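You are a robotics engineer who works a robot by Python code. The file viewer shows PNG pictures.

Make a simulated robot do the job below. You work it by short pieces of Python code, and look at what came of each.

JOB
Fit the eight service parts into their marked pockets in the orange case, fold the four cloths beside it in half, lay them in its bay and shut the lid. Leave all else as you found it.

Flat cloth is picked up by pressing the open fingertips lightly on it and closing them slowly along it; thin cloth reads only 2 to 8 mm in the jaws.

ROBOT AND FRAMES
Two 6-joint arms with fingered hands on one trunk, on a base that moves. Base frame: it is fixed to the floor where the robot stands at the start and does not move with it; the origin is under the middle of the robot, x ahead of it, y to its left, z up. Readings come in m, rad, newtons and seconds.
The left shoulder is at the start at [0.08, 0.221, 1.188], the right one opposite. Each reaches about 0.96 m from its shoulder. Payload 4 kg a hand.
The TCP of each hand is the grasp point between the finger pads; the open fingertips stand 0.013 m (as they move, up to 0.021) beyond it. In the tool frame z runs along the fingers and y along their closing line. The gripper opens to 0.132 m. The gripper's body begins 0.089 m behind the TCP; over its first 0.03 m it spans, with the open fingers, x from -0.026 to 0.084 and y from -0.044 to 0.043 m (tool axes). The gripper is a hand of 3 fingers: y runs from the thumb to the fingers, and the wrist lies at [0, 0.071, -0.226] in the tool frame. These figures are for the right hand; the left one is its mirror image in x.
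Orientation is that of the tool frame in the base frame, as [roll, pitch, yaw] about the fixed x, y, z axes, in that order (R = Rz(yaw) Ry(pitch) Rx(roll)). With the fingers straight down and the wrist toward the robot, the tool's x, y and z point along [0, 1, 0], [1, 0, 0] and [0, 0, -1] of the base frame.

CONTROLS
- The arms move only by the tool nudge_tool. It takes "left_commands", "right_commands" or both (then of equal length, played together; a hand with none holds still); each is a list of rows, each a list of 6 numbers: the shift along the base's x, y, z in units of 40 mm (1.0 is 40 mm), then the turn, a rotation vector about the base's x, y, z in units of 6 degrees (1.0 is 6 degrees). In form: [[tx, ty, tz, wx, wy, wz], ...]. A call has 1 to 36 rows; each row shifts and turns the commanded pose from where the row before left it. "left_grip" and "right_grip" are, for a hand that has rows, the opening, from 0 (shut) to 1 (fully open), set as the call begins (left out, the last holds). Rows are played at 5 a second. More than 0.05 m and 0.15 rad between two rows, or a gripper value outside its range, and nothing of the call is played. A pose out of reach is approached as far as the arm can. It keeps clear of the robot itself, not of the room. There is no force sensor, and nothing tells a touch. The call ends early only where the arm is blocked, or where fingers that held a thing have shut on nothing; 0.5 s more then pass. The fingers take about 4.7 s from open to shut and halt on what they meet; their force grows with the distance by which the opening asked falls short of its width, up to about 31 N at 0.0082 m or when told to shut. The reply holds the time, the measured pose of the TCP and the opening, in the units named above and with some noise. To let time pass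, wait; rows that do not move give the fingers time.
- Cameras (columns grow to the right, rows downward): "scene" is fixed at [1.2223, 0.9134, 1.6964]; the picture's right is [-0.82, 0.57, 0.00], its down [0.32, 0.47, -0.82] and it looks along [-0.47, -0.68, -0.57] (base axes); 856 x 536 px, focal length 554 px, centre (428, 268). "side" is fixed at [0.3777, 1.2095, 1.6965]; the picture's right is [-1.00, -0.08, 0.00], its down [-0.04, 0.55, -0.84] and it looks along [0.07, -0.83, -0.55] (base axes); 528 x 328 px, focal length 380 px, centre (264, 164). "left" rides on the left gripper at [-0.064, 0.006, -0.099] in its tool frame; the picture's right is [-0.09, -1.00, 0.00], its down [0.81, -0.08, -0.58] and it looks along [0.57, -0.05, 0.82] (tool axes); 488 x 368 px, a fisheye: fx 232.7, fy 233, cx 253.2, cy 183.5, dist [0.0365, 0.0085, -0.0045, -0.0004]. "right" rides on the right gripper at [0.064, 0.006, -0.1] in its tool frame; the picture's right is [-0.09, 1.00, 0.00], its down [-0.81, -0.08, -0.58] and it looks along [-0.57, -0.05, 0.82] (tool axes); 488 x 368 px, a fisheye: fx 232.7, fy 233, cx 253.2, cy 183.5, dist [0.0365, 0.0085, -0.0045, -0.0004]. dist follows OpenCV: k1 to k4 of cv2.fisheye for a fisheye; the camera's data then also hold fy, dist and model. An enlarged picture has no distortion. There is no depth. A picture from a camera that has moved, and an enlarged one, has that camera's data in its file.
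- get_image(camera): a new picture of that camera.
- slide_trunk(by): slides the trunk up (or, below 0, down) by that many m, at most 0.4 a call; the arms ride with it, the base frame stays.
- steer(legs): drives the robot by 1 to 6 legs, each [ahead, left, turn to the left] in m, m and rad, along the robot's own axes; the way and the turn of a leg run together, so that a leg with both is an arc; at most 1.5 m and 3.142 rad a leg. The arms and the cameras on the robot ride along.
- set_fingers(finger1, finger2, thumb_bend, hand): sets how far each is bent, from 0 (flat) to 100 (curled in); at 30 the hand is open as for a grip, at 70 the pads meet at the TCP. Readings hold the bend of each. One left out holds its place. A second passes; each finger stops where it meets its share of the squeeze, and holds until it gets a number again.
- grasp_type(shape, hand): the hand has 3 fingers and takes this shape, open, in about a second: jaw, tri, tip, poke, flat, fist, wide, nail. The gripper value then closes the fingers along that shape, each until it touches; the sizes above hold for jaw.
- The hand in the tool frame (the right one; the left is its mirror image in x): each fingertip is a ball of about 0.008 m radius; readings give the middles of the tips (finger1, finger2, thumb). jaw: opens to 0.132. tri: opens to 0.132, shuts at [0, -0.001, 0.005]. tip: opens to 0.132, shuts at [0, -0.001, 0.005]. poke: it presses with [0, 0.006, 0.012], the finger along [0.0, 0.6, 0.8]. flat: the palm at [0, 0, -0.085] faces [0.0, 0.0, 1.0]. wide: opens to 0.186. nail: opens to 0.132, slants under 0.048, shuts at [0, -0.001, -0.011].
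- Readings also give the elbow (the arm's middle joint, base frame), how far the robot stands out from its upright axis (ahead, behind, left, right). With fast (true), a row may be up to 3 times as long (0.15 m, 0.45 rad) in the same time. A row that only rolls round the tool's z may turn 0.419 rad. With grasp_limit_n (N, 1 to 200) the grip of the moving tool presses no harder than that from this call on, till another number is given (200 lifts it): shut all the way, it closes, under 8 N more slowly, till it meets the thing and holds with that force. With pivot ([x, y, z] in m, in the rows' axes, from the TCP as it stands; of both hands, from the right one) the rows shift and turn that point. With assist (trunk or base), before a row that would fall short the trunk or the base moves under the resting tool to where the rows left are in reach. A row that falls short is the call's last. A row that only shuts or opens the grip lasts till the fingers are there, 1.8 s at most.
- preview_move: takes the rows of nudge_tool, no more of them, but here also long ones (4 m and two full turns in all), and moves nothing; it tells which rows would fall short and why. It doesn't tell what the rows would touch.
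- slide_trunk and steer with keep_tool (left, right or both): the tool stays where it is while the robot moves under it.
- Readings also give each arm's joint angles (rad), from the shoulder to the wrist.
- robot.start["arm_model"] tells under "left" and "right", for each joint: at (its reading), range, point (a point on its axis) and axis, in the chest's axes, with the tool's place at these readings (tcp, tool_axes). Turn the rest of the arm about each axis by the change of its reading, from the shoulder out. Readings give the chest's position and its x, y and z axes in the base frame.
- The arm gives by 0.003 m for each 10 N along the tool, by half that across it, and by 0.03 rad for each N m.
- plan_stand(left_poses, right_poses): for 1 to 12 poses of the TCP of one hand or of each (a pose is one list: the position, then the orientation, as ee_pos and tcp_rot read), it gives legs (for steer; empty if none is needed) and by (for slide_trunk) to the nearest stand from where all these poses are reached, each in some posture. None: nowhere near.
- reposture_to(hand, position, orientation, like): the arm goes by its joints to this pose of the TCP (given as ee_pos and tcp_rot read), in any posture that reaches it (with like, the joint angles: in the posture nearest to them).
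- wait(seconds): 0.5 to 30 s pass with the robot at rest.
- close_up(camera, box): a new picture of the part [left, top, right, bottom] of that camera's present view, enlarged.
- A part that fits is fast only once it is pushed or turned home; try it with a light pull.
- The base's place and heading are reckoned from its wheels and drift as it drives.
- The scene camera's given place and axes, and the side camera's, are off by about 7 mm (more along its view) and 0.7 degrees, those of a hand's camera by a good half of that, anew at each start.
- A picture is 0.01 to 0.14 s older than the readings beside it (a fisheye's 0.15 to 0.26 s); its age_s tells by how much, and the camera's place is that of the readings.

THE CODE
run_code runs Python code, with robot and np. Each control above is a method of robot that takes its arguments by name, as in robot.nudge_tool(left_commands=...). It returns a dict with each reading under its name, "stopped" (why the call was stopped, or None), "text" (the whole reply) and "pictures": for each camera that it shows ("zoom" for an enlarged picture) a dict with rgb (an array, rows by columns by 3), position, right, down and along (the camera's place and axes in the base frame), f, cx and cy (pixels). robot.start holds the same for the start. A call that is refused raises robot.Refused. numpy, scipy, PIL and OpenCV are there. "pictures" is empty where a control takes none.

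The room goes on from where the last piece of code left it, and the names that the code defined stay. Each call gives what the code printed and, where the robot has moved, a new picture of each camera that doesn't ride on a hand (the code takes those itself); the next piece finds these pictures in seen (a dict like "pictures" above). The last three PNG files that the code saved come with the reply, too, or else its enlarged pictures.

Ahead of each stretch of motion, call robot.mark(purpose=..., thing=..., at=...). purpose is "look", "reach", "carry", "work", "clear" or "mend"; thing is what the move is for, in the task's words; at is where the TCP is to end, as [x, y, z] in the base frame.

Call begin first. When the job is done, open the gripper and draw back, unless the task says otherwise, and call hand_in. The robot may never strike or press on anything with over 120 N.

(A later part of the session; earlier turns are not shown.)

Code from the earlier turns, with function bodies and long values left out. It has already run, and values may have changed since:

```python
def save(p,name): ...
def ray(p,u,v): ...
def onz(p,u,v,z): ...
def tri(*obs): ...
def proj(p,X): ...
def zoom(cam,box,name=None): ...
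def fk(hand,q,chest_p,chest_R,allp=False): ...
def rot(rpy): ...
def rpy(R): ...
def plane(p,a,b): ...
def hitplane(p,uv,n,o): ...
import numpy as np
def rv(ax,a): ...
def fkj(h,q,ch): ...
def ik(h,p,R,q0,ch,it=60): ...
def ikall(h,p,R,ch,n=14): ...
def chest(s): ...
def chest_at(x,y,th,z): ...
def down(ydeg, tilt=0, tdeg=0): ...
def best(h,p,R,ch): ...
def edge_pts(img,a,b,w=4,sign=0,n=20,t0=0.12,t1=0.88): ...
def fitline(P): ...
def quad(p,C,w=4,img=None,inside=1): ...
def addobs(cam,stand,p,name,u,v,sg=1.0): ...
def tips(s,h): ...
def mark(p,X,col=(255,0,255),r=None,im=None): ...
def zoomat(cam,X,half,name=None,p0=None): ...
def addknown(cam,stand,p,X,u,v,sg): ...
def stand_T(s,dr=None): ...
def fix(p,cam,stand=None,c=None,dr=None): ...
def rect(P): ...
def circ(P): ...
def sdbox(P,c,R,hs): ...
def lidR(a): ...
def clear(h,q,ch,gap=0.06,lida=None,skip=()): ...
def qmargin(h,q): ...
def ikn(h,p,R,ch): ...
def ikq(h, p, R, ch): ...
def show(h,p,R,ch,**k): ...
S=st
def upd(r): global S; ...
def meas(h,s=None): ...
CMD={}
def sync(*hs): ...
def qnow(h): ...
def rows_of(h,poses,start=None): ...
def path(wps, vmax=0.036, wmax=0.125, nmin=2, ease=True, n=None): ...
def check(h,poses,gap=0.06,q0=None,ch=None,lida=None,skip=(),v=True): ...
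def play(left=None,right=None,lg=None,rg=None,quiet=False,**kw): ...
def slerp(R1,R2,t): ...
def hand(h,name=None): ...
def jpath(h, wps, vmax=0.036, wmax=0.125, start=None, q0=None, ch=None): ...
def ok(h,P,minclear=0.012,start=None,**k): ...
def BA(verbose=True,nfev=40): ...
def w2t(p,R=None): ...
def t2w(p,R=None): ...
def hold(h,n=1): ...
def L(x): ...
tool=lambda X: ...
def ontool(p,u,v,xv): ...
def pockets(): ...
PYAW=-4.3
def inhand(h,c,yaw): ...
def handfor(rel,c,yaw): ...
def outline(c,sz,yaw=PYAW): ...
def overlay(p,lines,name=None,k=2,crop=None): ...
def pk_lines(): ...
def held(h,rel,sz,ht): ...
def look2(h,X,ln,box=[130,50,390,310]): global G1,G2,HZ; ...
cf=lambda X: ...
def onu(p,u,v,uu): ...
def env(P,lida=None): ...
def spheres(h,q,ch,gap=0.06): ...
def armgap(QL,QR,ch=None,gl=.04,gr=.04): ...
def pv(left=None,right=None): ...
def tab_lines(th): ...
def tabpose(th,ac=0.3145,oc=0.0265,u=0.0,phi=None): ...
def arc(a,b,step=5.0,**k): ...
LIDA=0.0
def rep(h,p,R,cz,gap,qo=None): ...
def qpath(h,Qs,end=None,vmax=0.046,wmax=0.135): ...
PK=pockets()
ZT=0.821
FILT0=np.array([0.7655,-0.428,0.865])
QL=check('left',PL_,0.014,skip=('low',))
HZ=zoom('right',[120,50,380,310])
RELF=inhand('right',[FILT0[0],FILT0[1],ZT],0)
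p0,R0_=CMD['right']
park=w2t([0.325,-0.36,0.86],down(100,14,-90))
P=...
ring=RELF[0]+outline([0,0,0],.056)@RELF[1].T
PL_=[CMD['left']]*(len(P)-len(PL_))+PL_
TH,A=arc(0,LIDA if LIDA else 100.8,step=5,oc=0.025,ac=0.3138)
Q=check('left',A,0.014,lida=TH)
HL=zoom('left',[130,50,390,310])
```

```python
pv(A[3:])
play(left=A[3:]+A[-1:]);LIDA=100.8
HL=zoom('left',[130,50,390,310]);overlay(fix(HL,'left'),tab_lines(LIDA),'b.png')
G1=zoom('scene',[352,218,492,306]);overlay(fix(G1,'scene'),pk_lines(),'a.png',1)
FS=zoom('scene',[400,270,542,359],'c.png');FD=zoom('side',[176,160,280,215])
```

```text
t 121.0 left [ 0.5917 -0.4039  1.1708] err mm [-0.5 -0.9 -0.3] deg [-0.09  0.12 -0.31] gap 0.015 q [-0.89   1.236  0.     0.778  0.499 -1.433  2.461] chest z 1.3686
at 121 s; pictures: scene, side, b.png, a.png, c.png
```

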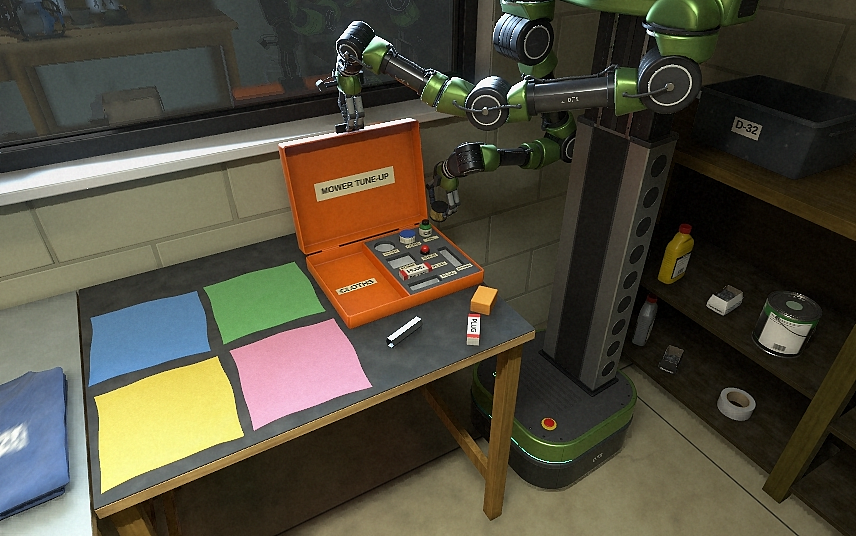

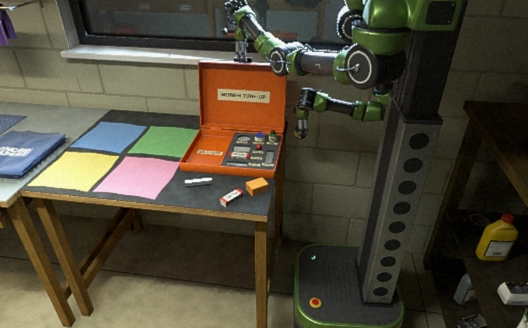

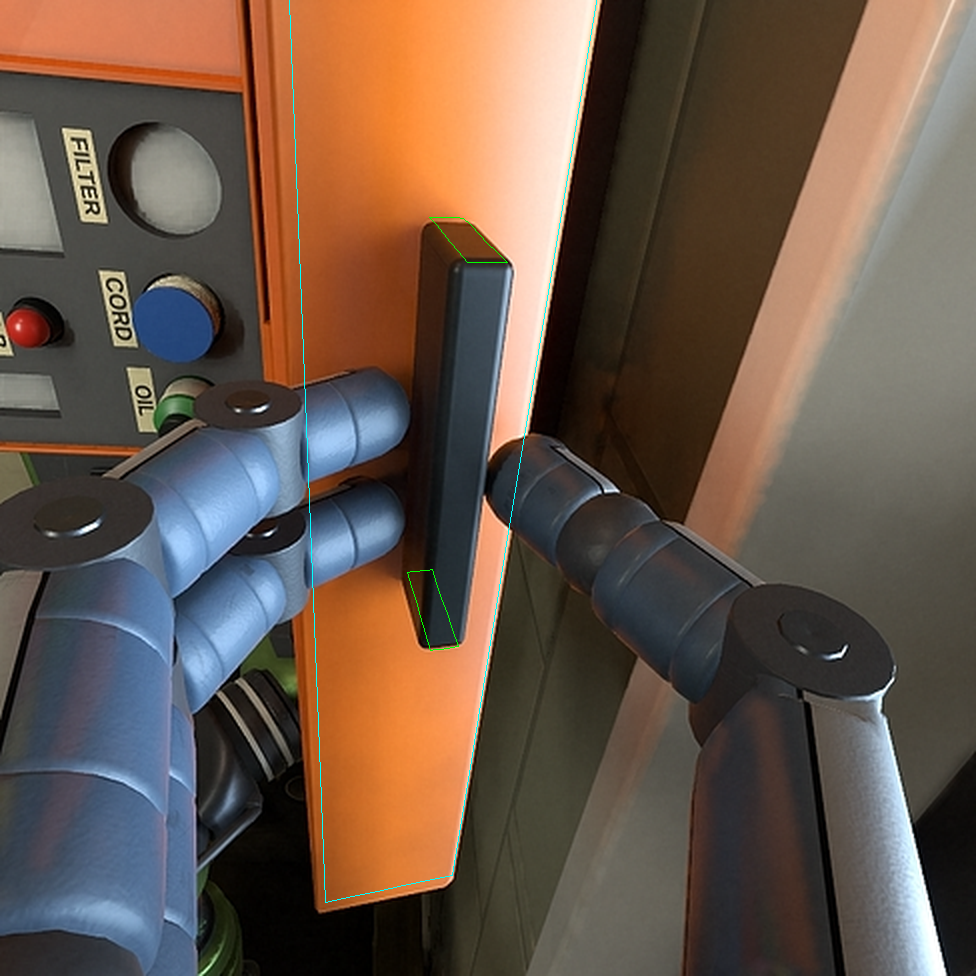

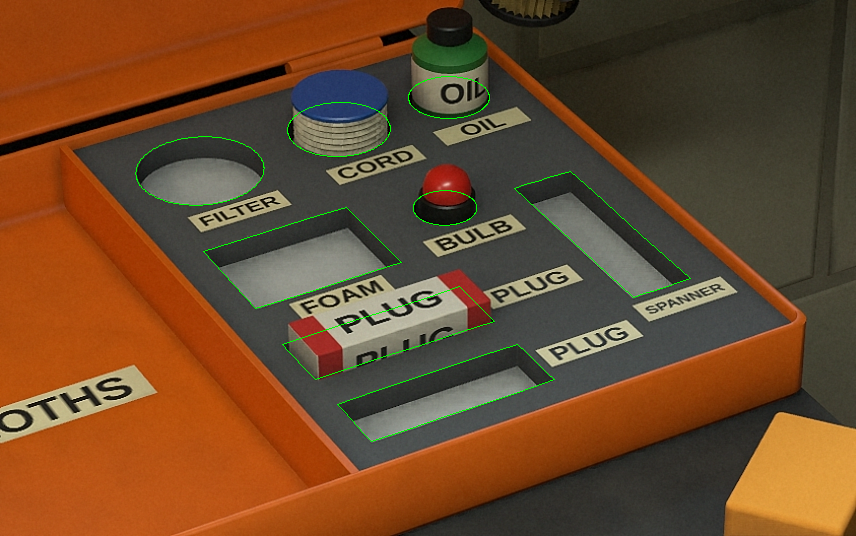

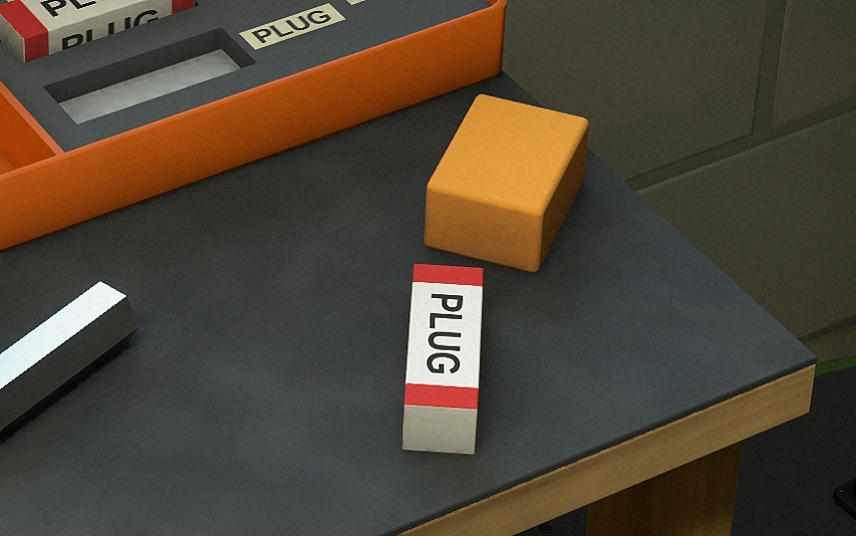

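```python
fs=fix(FS,'scene');save(FD,'b.png')
Cf=[onz(fs,*c,0.8535) for c in [(479,93),(590,117),(543,213),(424,186)]];print('foam',rect(Cf),onz(fs,424,246,ZT),onz(fs,539,272,ZT),Cf[2],Cf[3])
Cp=[onz(fs,*c,ZT+.0237) for c in [(414,264),(484,268),(477,409),(405,405)]];print('plug',rect(Cp),onz(fs,402,450,ZT),onz(fs,474,454,ZT),Cp[2],Cp[3])
FOAM1=np.mean(Cf,0);PLUG1=np.mean(Cp,0)
fd=fix(FD,'side');overlay(fd,[(np.array(Cf+Cf[:1]),(0,255,0)),(np.array(Cp+Cp[:1]),(0,255,0))],'b.png')
```

```text
foam c [0.4899 0.07   0.8535]  a 0.0494 @125.3  b 0.0697 @33.6 [0.5315 0.0685 0.821 ] [0.5027 0.1084 0.821 ] [0.5044 0.1098 0.8535] [0.5334 0.0687 0.8535]
plug c [0.5769 0.1393 0.8447]  a 0.0276 @141.0  b 0.0847 @50.0 [0.6144 0.1624 0.821 ] [0.5929 0.1797 0.821 ] [0.5934 0.1803 0.8447] [0.6147 0.1632 0.8447]
at 121 s; pictures: b.png
```

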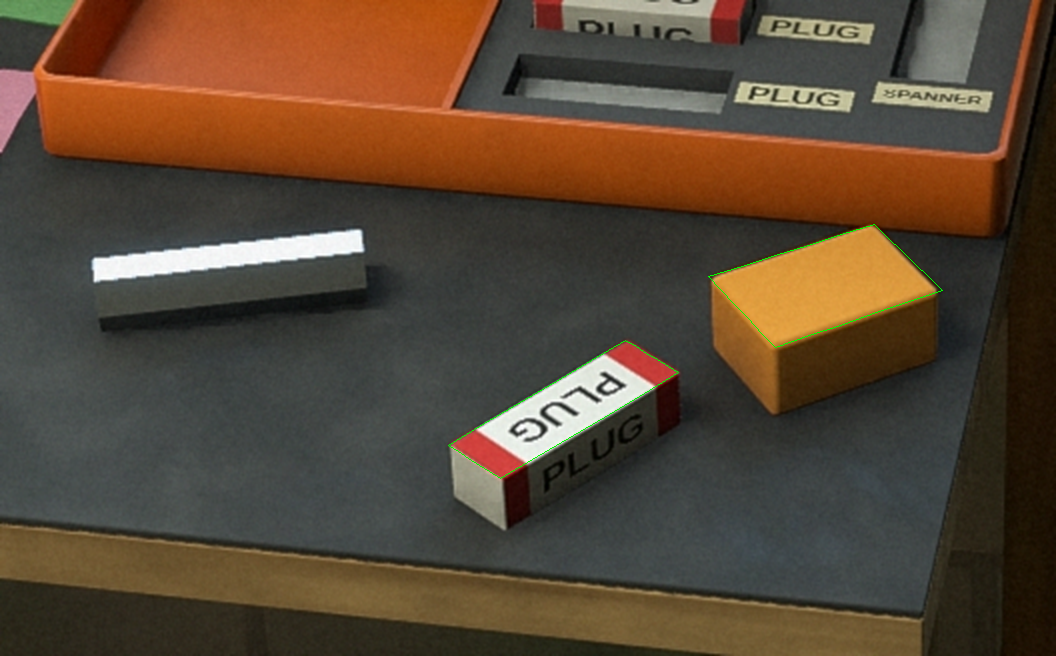

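```python
FOAM1=np.array([0.4895,0.0695,0.853]);PLUG1=np.array([0.5767,0.139,0.8447])
sync('left');p0,R0_=CMD['left']
g=w2t([FOAM1[0],FOAM1[1],0.8475],down(124.4))
up=tabpose(LIDA,ac=0.355,oc=0.025)
P=path([CMD['left'],(up[0],R0_),(up[0]+[0,0.085,0.005],down(88,5,-90)),([0.56,-0.12,1.07],down(105,6,-50)),(g[0]+[0.004,-0.01,0.06],down(123,2,-20)),(g[0]+[0,0,0.03],g[1]),g],vmax=0.042)
Q=check('left',P,0.066);print(armgap(Q,[qnow('right')]));ok('left',P,gap=.066,minclear=0.005,v=False)
print(np.round([p for p,R in P[:6]],3))
robot.mark(purpose='reach',thing='foam block',at=L(g[0]))
play(left=P,lg=0.5)
play(left=hold('left'),lg=0,grasp_limit_n=4);print(S['left_fingertips'])
look2('left',FOAM1,[(outline(FOAM1,(.0697,.0494),34.4),(0,255,255)),(outline(np.r_[FOAM1[:2],ZT],(.0697,.0494),34.4),(255,0,255))])
```

```text
left 19 rows; ik err 0.0001; max dq 0.24; margin 0.20 j6 @6 {'lid': (0.023, 'tip', 0)} end q [-0.3  -0.19  0.    2.1   0.42 -1.35  2.5 ]
(0.146, 'elbow', 'wrist', 4)
[[ 0.592 -0.409  1.192]
 [ 0.592 -0.391  1.215]
 [ 0.592 -0.351  1.216]
 [ 0.591 -0.312  1.215]
 [ 0.589 -0.274  1.203]
 [ 0.585 -0.241  1.182]]
t 126.0 left [0.4909 0.0687 0.8479] err mm [ 0.5 -0.1  0.4] deg [-0.05  0.11  0.07] gap 0.0655 q [-0.309 -0.187  0.     2.105  0.417 -1.351  2.51 ] chest z 1.3686
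t 127.5 left [0.491  0.0686 0.8479] err mm [ 0.6 -0.2  0.4] deg [-0.14  0.04  0.07] gap 0.0453 q [-0.309 -0.187  0.     2.105  0.417 -1.351  2.51 ] chest z 1.3686
[[-0.0114, 0.0319, 0.0051], [0.0123, 0.0303, 0.0049], [-0.0005, -0.0305, 0.0041]]
at 128 s; pictures: scene, side, a.png, b.png, c.png
```

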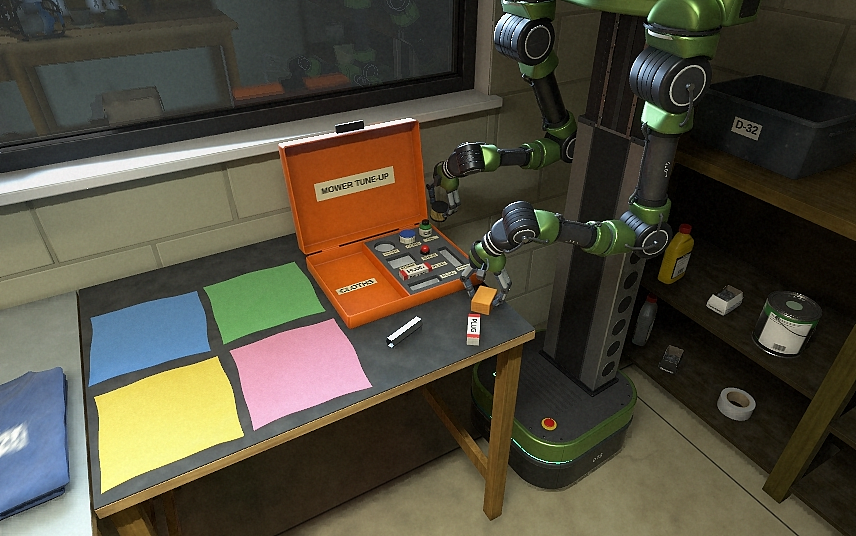

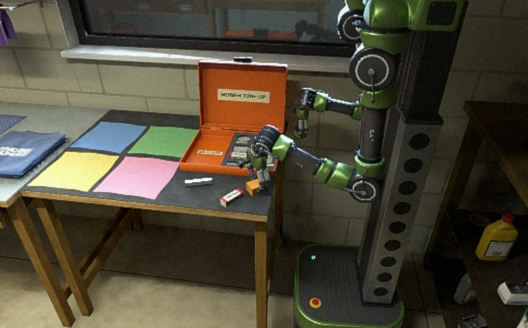

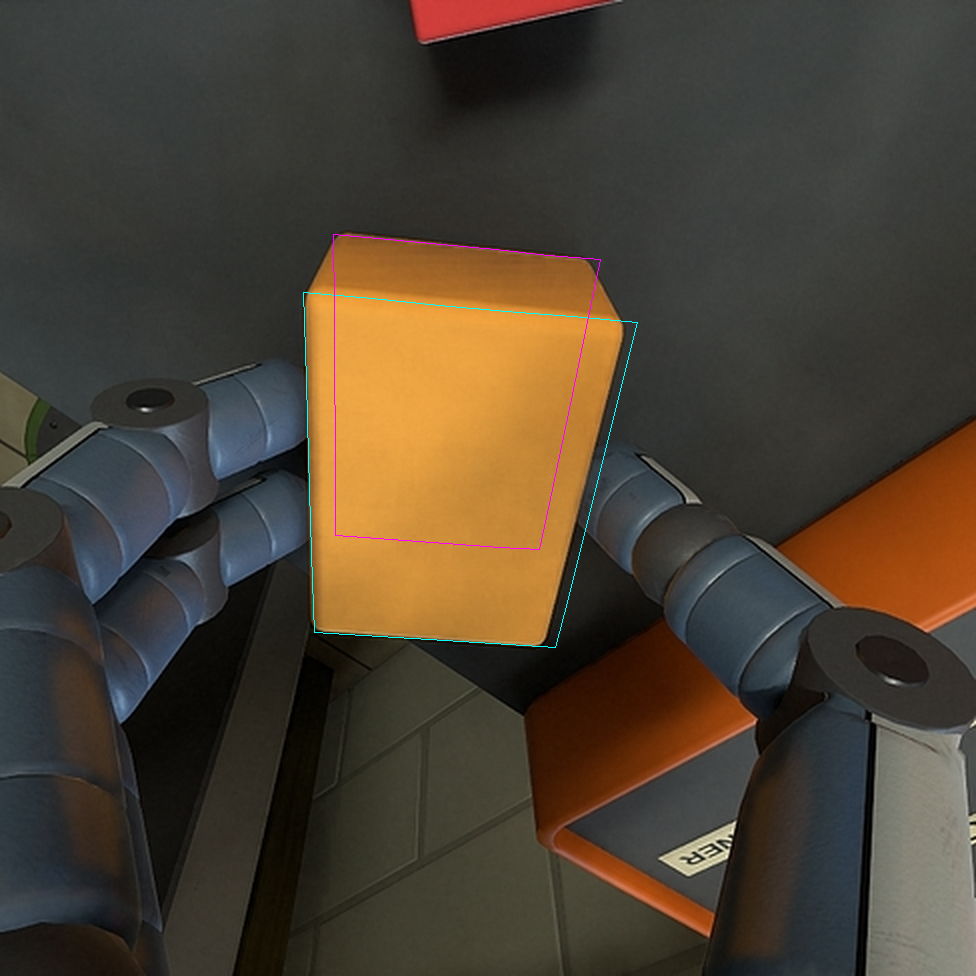

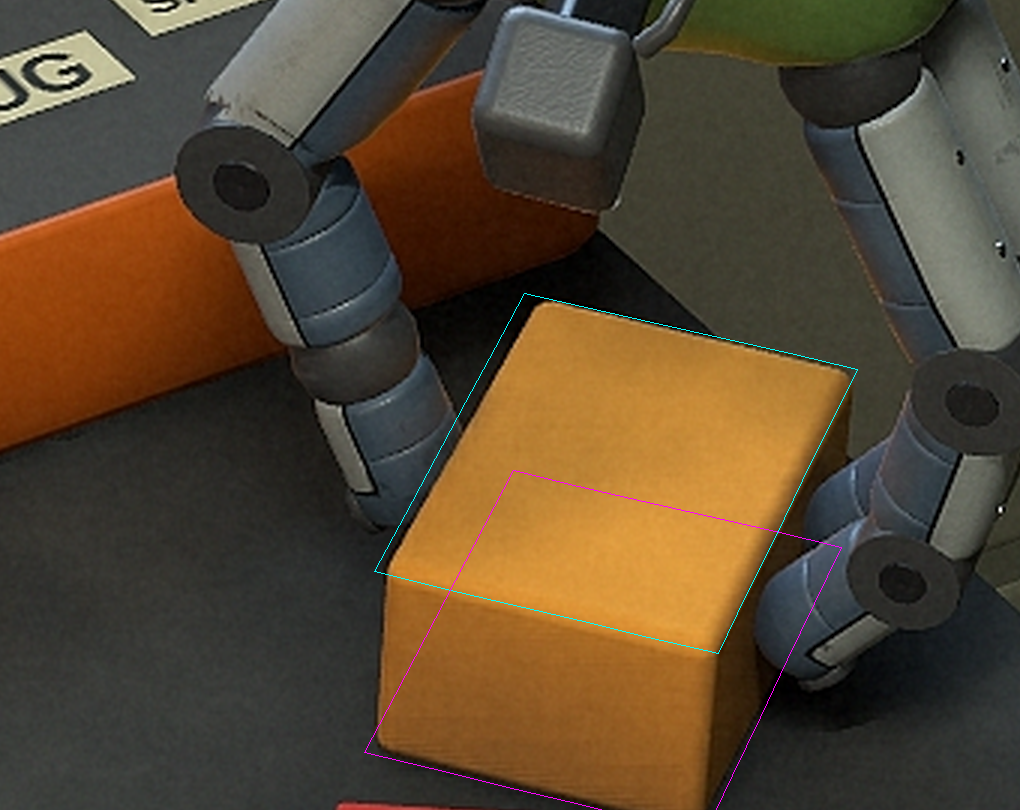

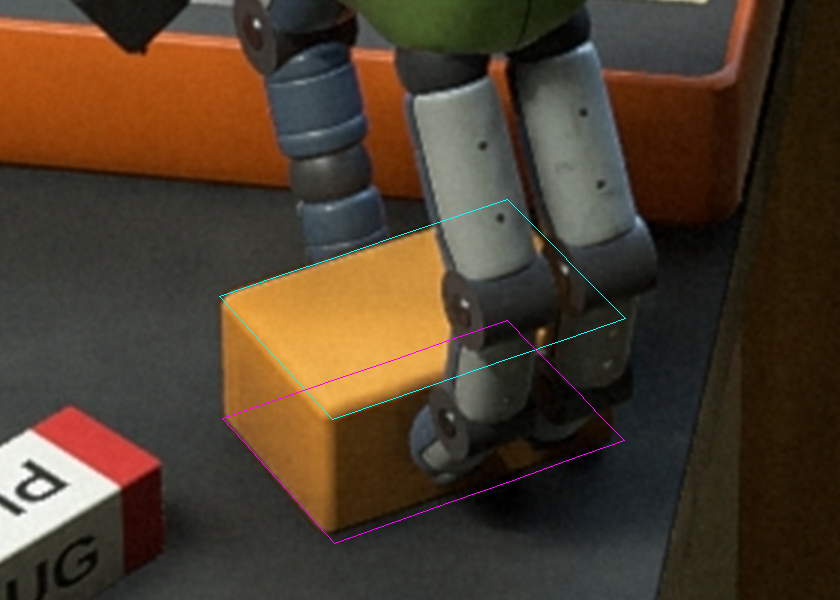

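```python
cy=np.array([np.cos(np.radians(124.4)),np.sin(np.radians(124.4)),0])
REL=inhand('left',np.r_[FOAM1[:2],ZT+0.0004]+0.0006*cy,34.4)
sync('left');p0,R0_=CMD['left']
hv=handfor(REL,PK['FOAM']+[-0.0005,0,0.006],PYAW);print(hv[0])
P=path([CMD['left'],(p0+[0.001,-0.002,0.045],slerp(R0_,hv[1],0.05)),([0.53,-0.02,0.922],slerp(R0_,hv[1],0.5)),([0.574,-0.14,0.918],slerp(R0_,hv[1],0.97)),(hv[0]+[0.0,0.002,0.016],hv[1]),hv],vmax=0.034)
Q=check('left',P,0.046);print(armgap(Q,[qnow('right')]));ok('left',P,gap=0.046,v=False)
print('low',[round((p+R@REL[0])[2],3) for p,R in P],np.round([p[1] for p,R in P],3))
robot.mark(purpose='carry',thing='foam block',at=L(hv[0]-[0,0,0.017]))
play(left=P+P[-1:]*2)
look2('left',PK['FOAM'],pk_lines()+held('left',REL,(.0693,.048),0.032))
```

```text
[ 0.5806 -0.1797  0.8877]
left 12 rows; ik err 0.0000; max dq 0.11; margin 0.38 j4 @1 {} end q [-0.66  0.46  0.    1.41  0.58 -1.46  2.21]
(0.164, 'fore', 'wrist', 11)
low [np.float64(0.839), np.float64(0.869), np.float64(0.884), np.float64(0.891), np.float64(0.895), np.float64(0.895), np.float64(0.895), np.float64(0.894), np.float64(0.892), np.float64(0.887), np.float64(0.872), np.float64(0.861)] [ 0.068  0.066  0.044  0.016 -0.013 -0.043 -0.072 -0.102 -0.132 -0.162 -0.179 -0.18 ]
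t 131.3 left [ 0.5809 -0.1795  0.8873] err mm [ 0.3  0.2 -0.4] deg [ 0.16 -0.24  0.19] gap 0.0421 q [-0.66   0.449  0.     1.428  0.565 -1.459  2.217] chest z 1.3686
at 131 s; pictures: scene, side, a.png, b.png, c.png
```

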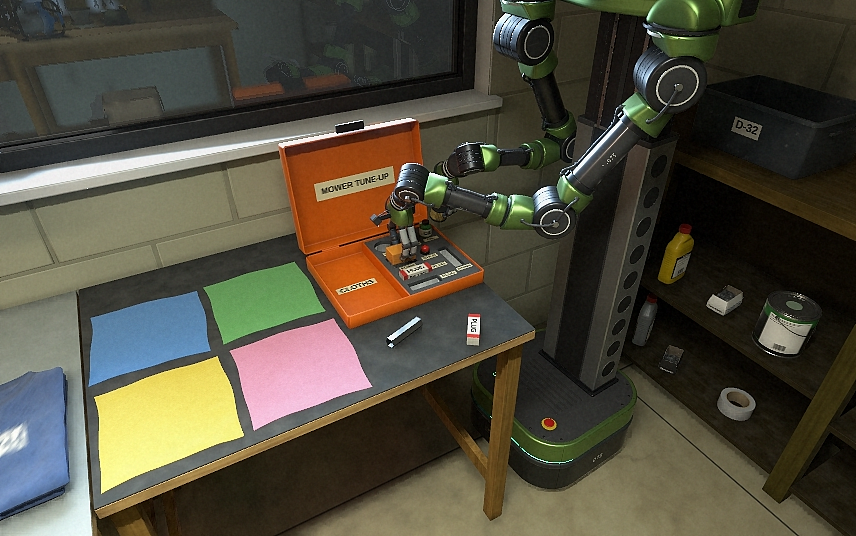

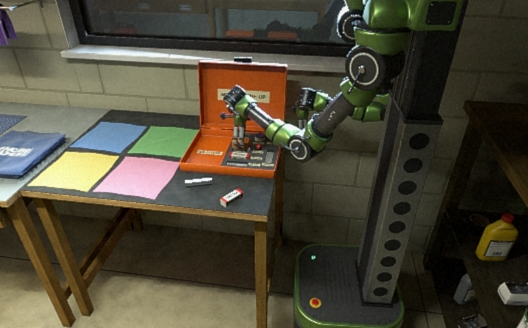

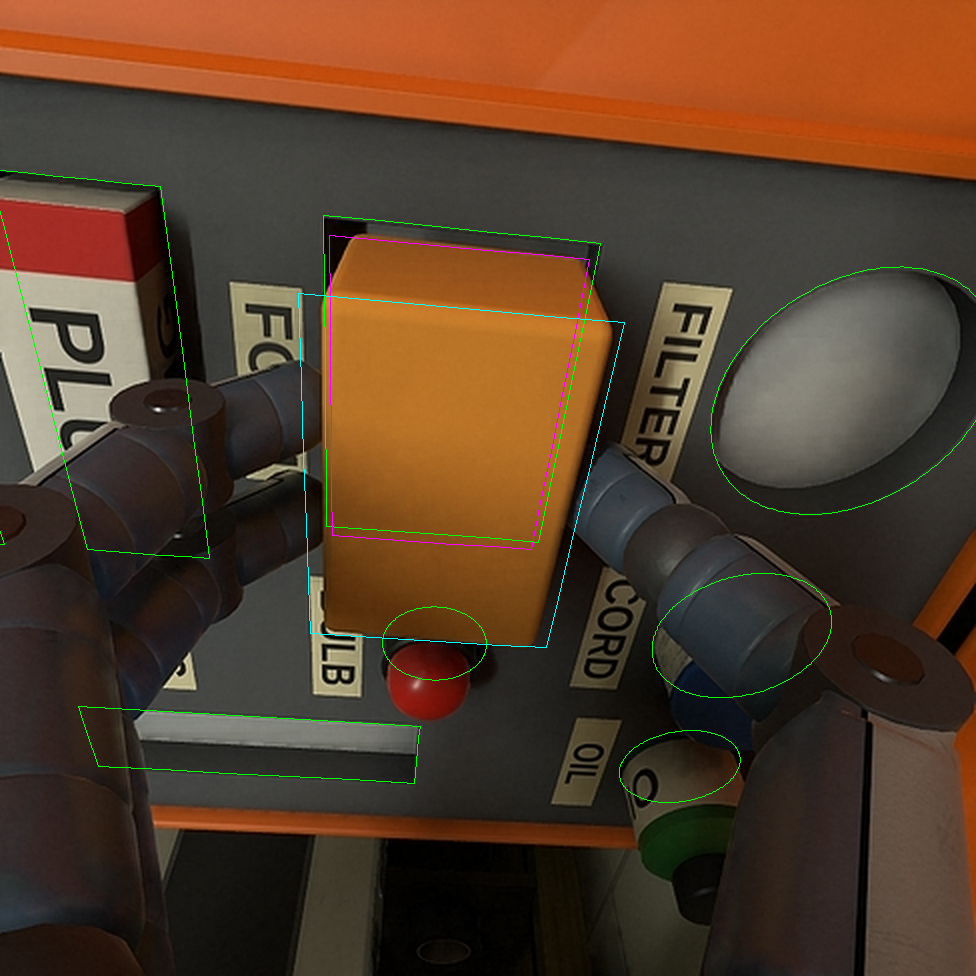

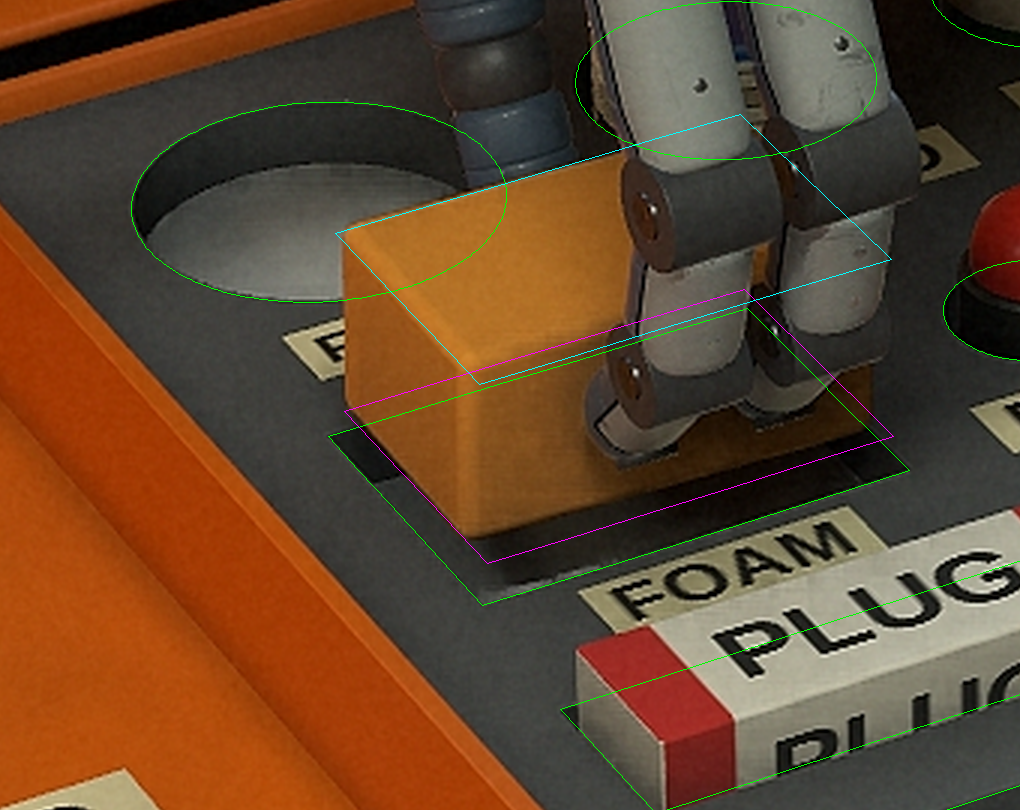

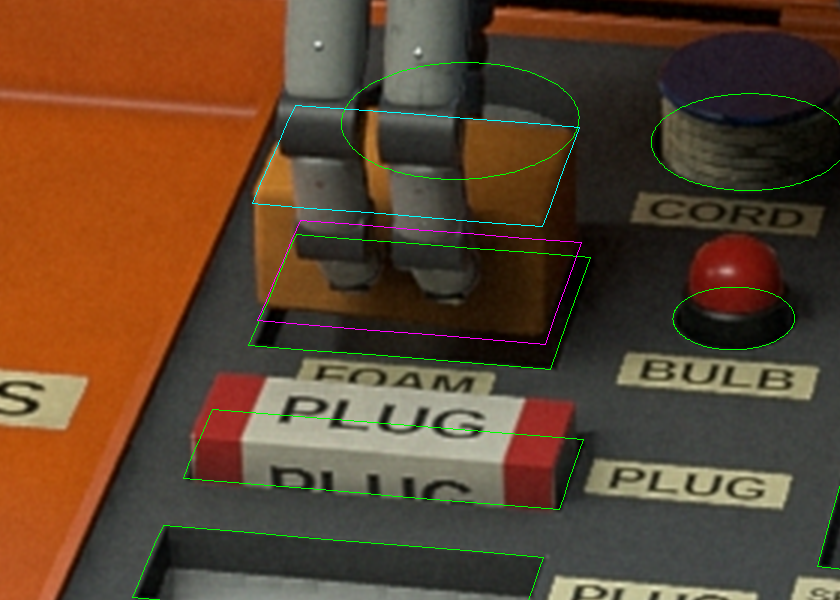

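```python
sync('left');p0,R0_=CMD['left']
d=np.array([-0.0002,0.0006,0]);tg=p0+d+[0,0,-0.017]
play(left=[(p0+d+[0,0,-0.004],R0_),(p0+d+[0,0,-0.009],R0_),(p0+d+[0,0,-0.014],R0_),(tg,R0_)])
robot.mark(purpose='clear',thing='foam block',at=L(tg+[0,0,0.04]))
play(left=hold('left'),lg=0.45)
look2('left',PK['FOAM'],pk_lines()+[(outline(PK['FOAM']+[0,0,0.032-0.0115],(.0693,.049)),(0,255,255))])
```

```text
t 132.4 left [ 0.5803 -0.1782  0.8704] err mm [-0.4  0.7  0.1] deg [ 0.01  0.11 -0.  ] gap 0.0421 q [-0.66   0.438  0.     1.395  0.569 -1.424  2.192] chest z 1.3686
t 133.6 left [ 0.5803 -0.1783  0.8706] err mm [-0.4  0.6  0.3] deg [0. 0. 0.] gap 0.0587 q [-0.66   0.438  0.     1.396  0.569 -1.424  2.192] chest z 1.3686
at 134 s; pictures: scene, side, a.png, b.png, c.png
```

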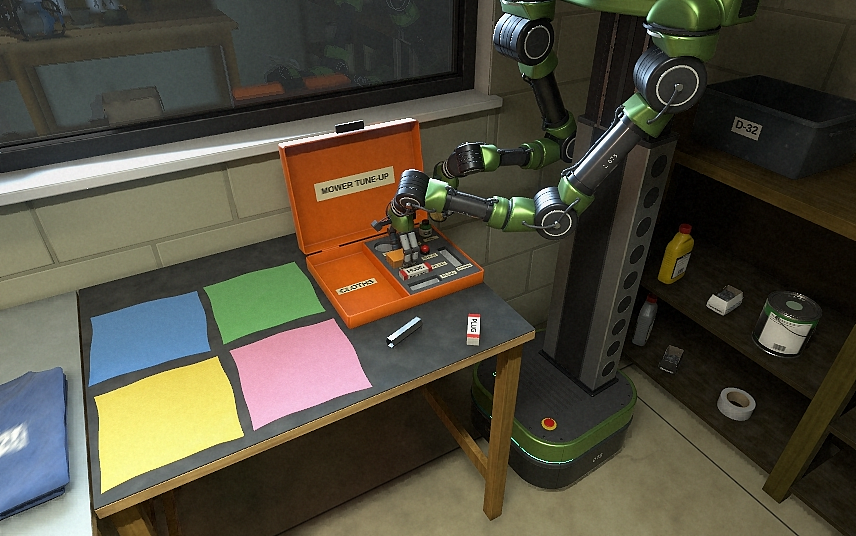

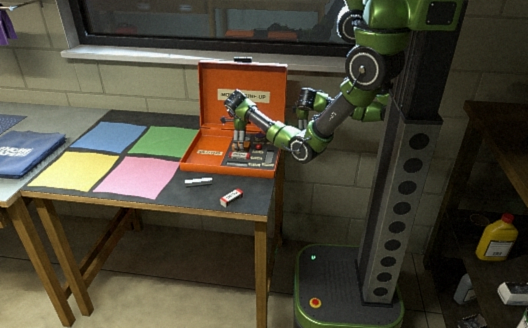

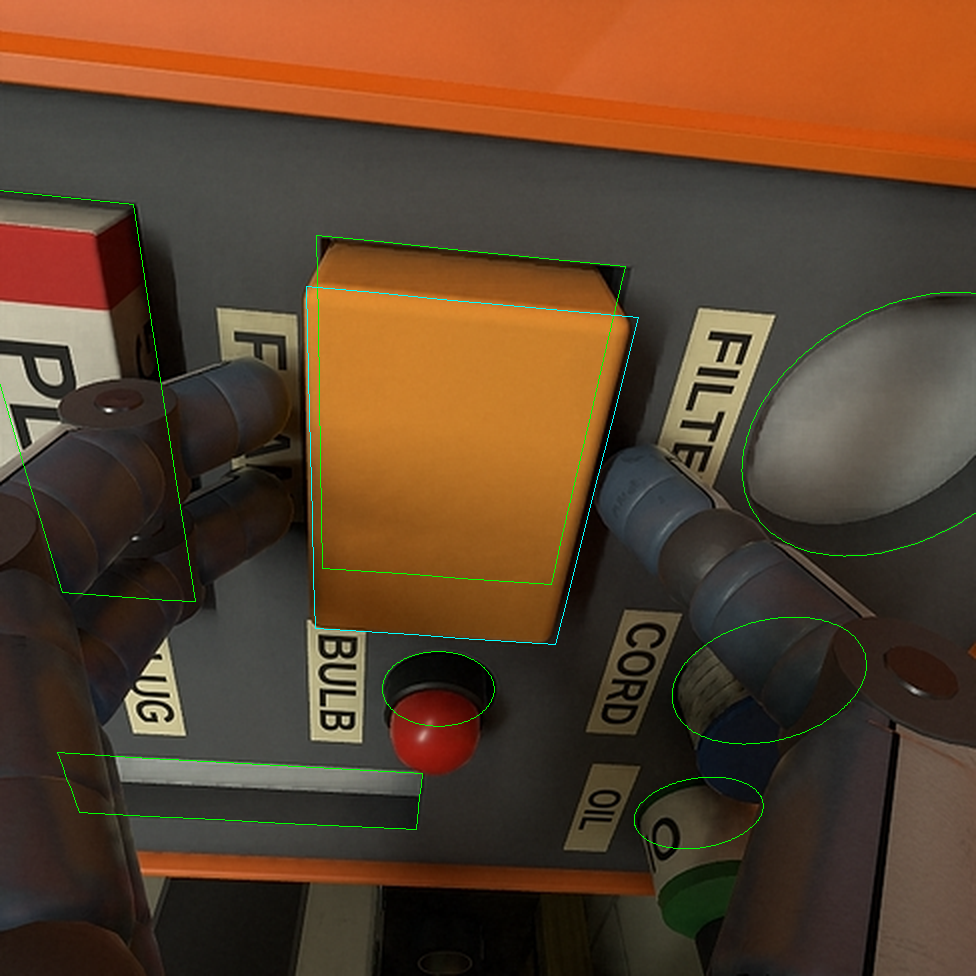

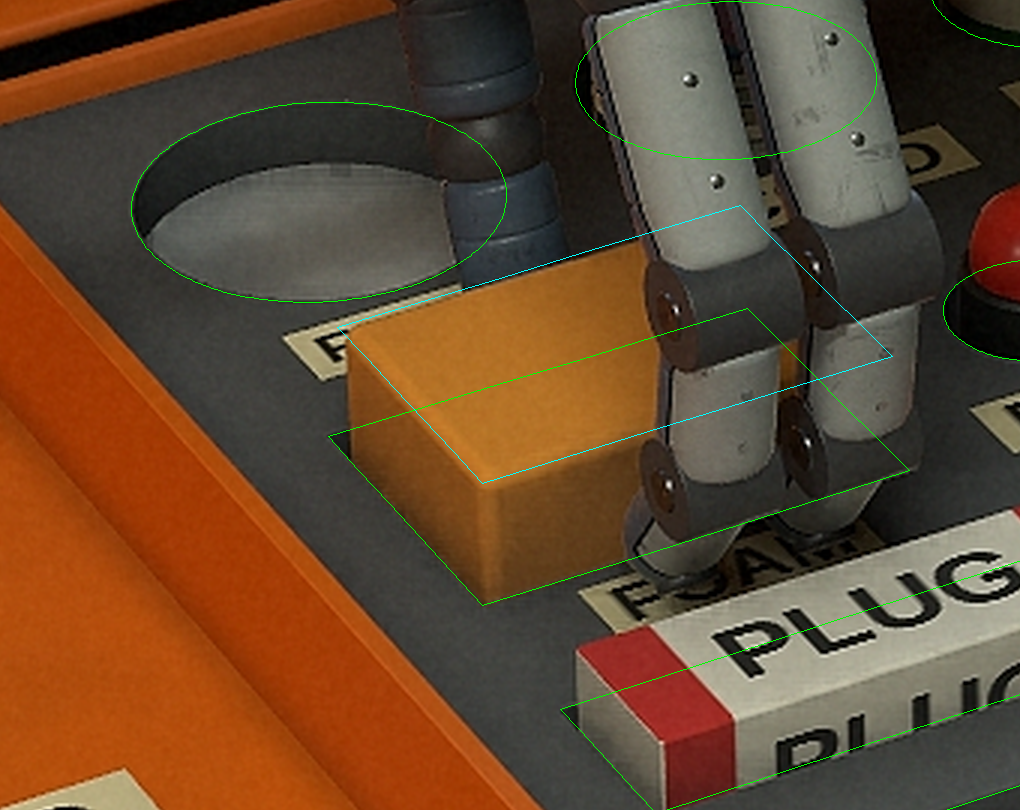

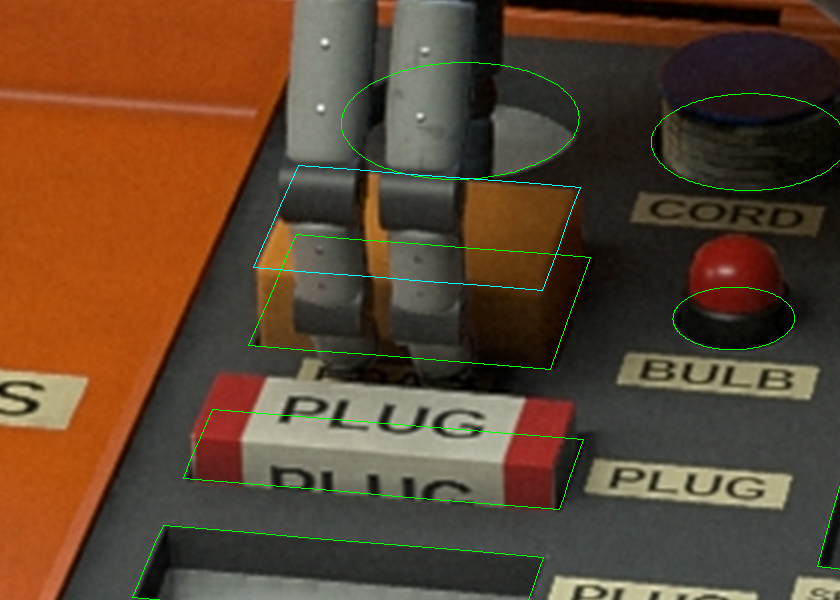

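```python
sync('left');p0,R0_=CMD['left']
g=w2t([PLUG1[0],PLUG1[1],0.8428],down(140.3))
P=path([CMD['left'],(p0+[0,0.001,0.033],R0_),([0.58,-0.09,0.91],slerp(R0_,g[1],0.3)),([0.577,0.09,0.895],slerp(R0_,g[1],0.92)),(g[0]+[0,0,0.025],g[1]),g],vmax=0.038)
ok('left',P,gap=.058)
robot.mark(purpose='reach',thing='second plug box',at=L(g[0]))
play(left=P)
play(left=hold('left'),lg=0,grasp_limit_n=10);print(S['left_fingertips'])
look2('left',PLUG1,[(outline(PLUG1,(.0847,.0275),50.3),(0,255,255)),(outline(np.r_[PLUG1[:2],ZT],(.0847,.0275),50.3),(255,0,255))])
```

```text
left 13 rows; ik err 0.0000; max dq 0.11; margin 0.36 j7 @9 {} end q [-0.1  -0.03  0.    1.93  0.38 -1.31  2.56]
t 137.5 left [0.5776 0.1372 0.843 ] err mm [-0.2 -0.8  0.2] deg [-0.18  0.41  0.16] gap 0.0589 q [-0.099 -0.028  0.     1.934  0.382 -1.321  2.569] chest z 1.3686
t 139.6 left [0.5784 0.137  0.8423] err mm [ 0.6 -1.  -0.5] deg [-0.18  0.41  0.16] gap 0.0248 q [-0.099 -0.026  0.     1.93   0.382 -1.318  2.569] chest z 1.3685
[[-0.0121, 0.0219, 0.0048], [0.0113, 0.0213, 0.0046], [0.0011, -0.0195, 0.0036]]
at 140 s; pictures: scene, side, a.png, b.png, c.png
```

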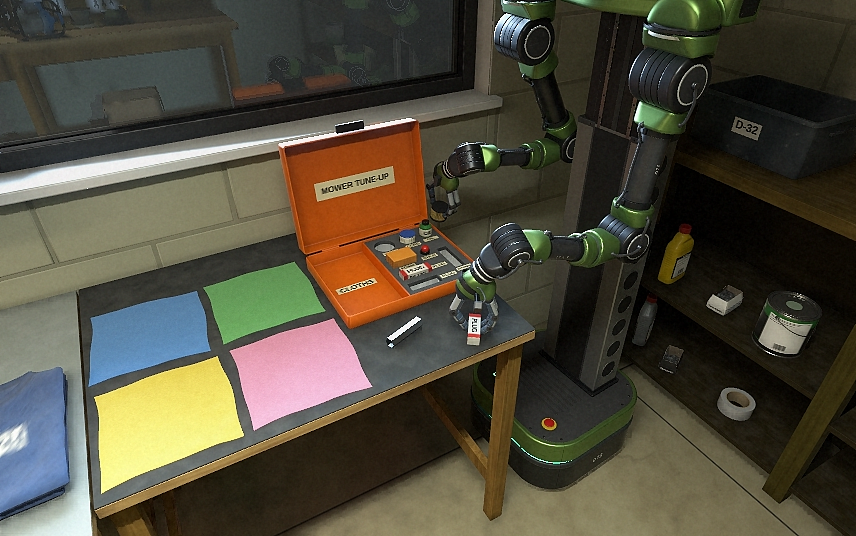

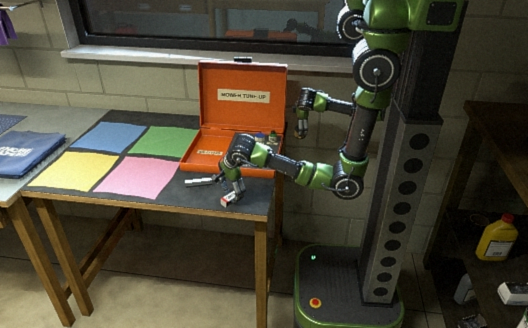

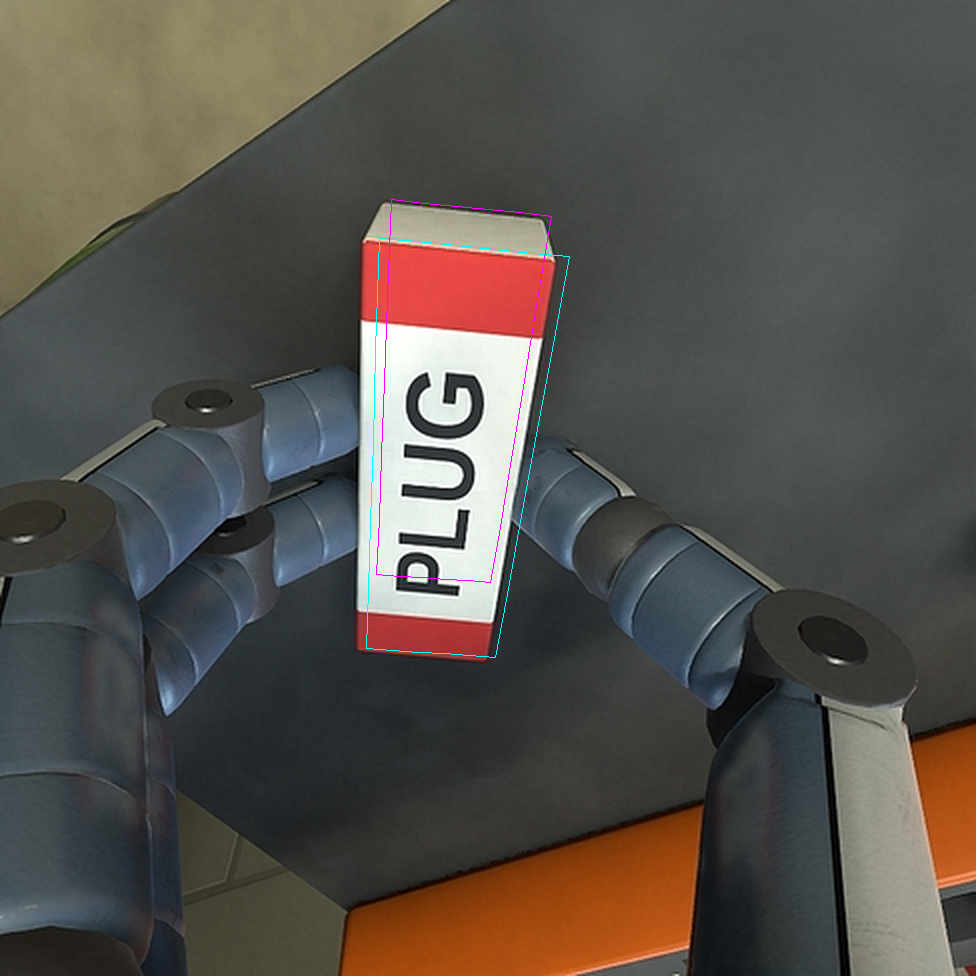

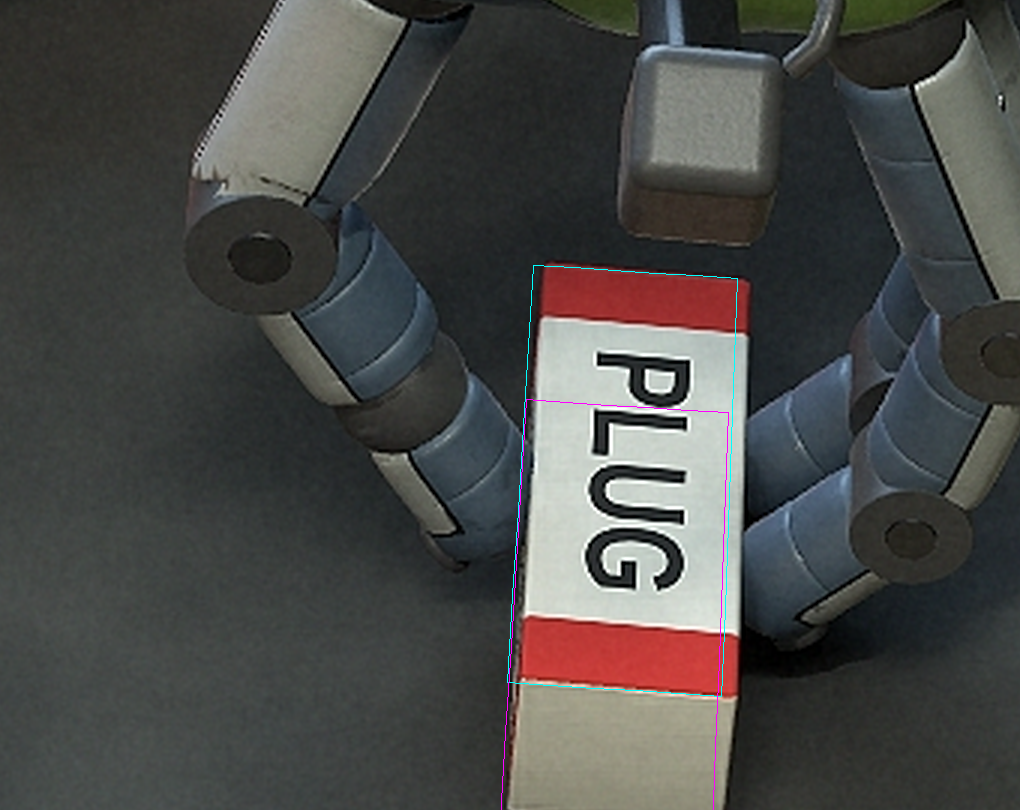

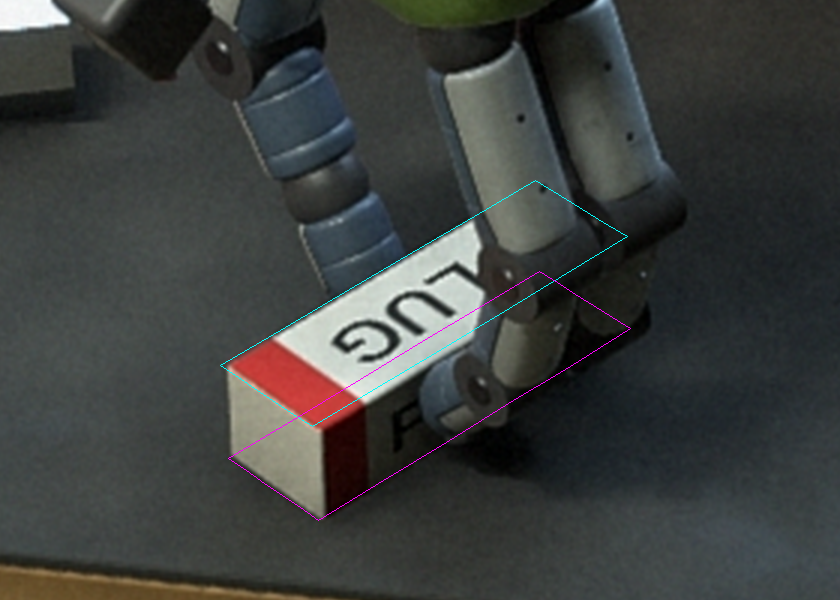

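```python
hz=fix(HZ,'left')
Ct=[onz(hz,u/2,v/2,ZT+.0237) for u,v in [(364,240),(554,258),(487,660),(358,651)]];Cb=[onz(hz,u/2,v/2,ZT) for u,v in [(384,202),(542,219)]]
print(rect(Ct),np.mean(Ct[:2],0),np.mean(Cb,0))
c=np.mean(Ct,0)+0.5*(np.mean(Cb,0)-np.mean(Ct[:2],0));e=(Ct[0]+Ct[1]-Ct[2]-Ct[3]);yaw=np.degrees(np.arctan2(e[1],e[0]));print(yaw)
REL=inhand('left',[c[0],c[1],ZT+0.0004],yaw)
sync('left');p0,R0_=CMD['left']
hv=handfor(REL,PK['PLUG2']+[-0.0003,0,0.007],PYAW);print(hv[0])
P=path([CMD['left'],(p0+[0.001,-0.003,0.04],slerp(R0_,hv[1],0.08)),([0.582,0.05,0.908],slerp(R0_,hv[1],0.6)),(hv[0]+[0.0,0.012,0.022],hv[1]),hv],vmax=0.034)
ok('left',P,gap=0.027)
print('low',[round(float((p+R@REL[0])[2]),3) for p,R in P],np.round([p[1] for p,R in P],3))
robot.mark(purpose='carry',thing='second plug box',at=L(hv[0]-[0,0,0.012]))
play(left=P+P[-1:]*2)
look2('left',PK['PLUG2'],pk_lines()+held('left',REL,(.0847,.0275),0.0237))
```

```text
c [0.5747 0.1399 0.8447]  a 0.0275 @-39.8  b 0.0852 @-129.4 [0.6017 0.1728 0.8447] [0.6023 0.1722 0.821 ]
50.58610279462131
[ 0.5844 -0.0598  0.8831]
left 11 rows; ik err 0.0000; max dq 0.10; margin 0.32 j6 @8 {} end q [-0.45  0.3   0.    1.64  0.64 -1.63  2.09]
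low [0.839, 0.865, 0.874, 0.881, 0.886, 0.887, 0.887, 0.886, 0.885, 0.873, 0.862] [ 0.137  0.132  0.12   0.099  0.074  0.049  0.019 -0.013 -0.042 -0.056 -0.06 ]
t 142.4 left [ 0.5846 -0.0601  0.8834] err mm [ 0.2 -0.3  0.3] deg [-0.42 -0.08 -0.3 ] gap 0.0246 q [-0.452  0.29   0.     1.655  0.649 -1.635  2.087] chest z 1.3686
at 142 s; pictures: scene, side, a.png, b.png, c.png
```

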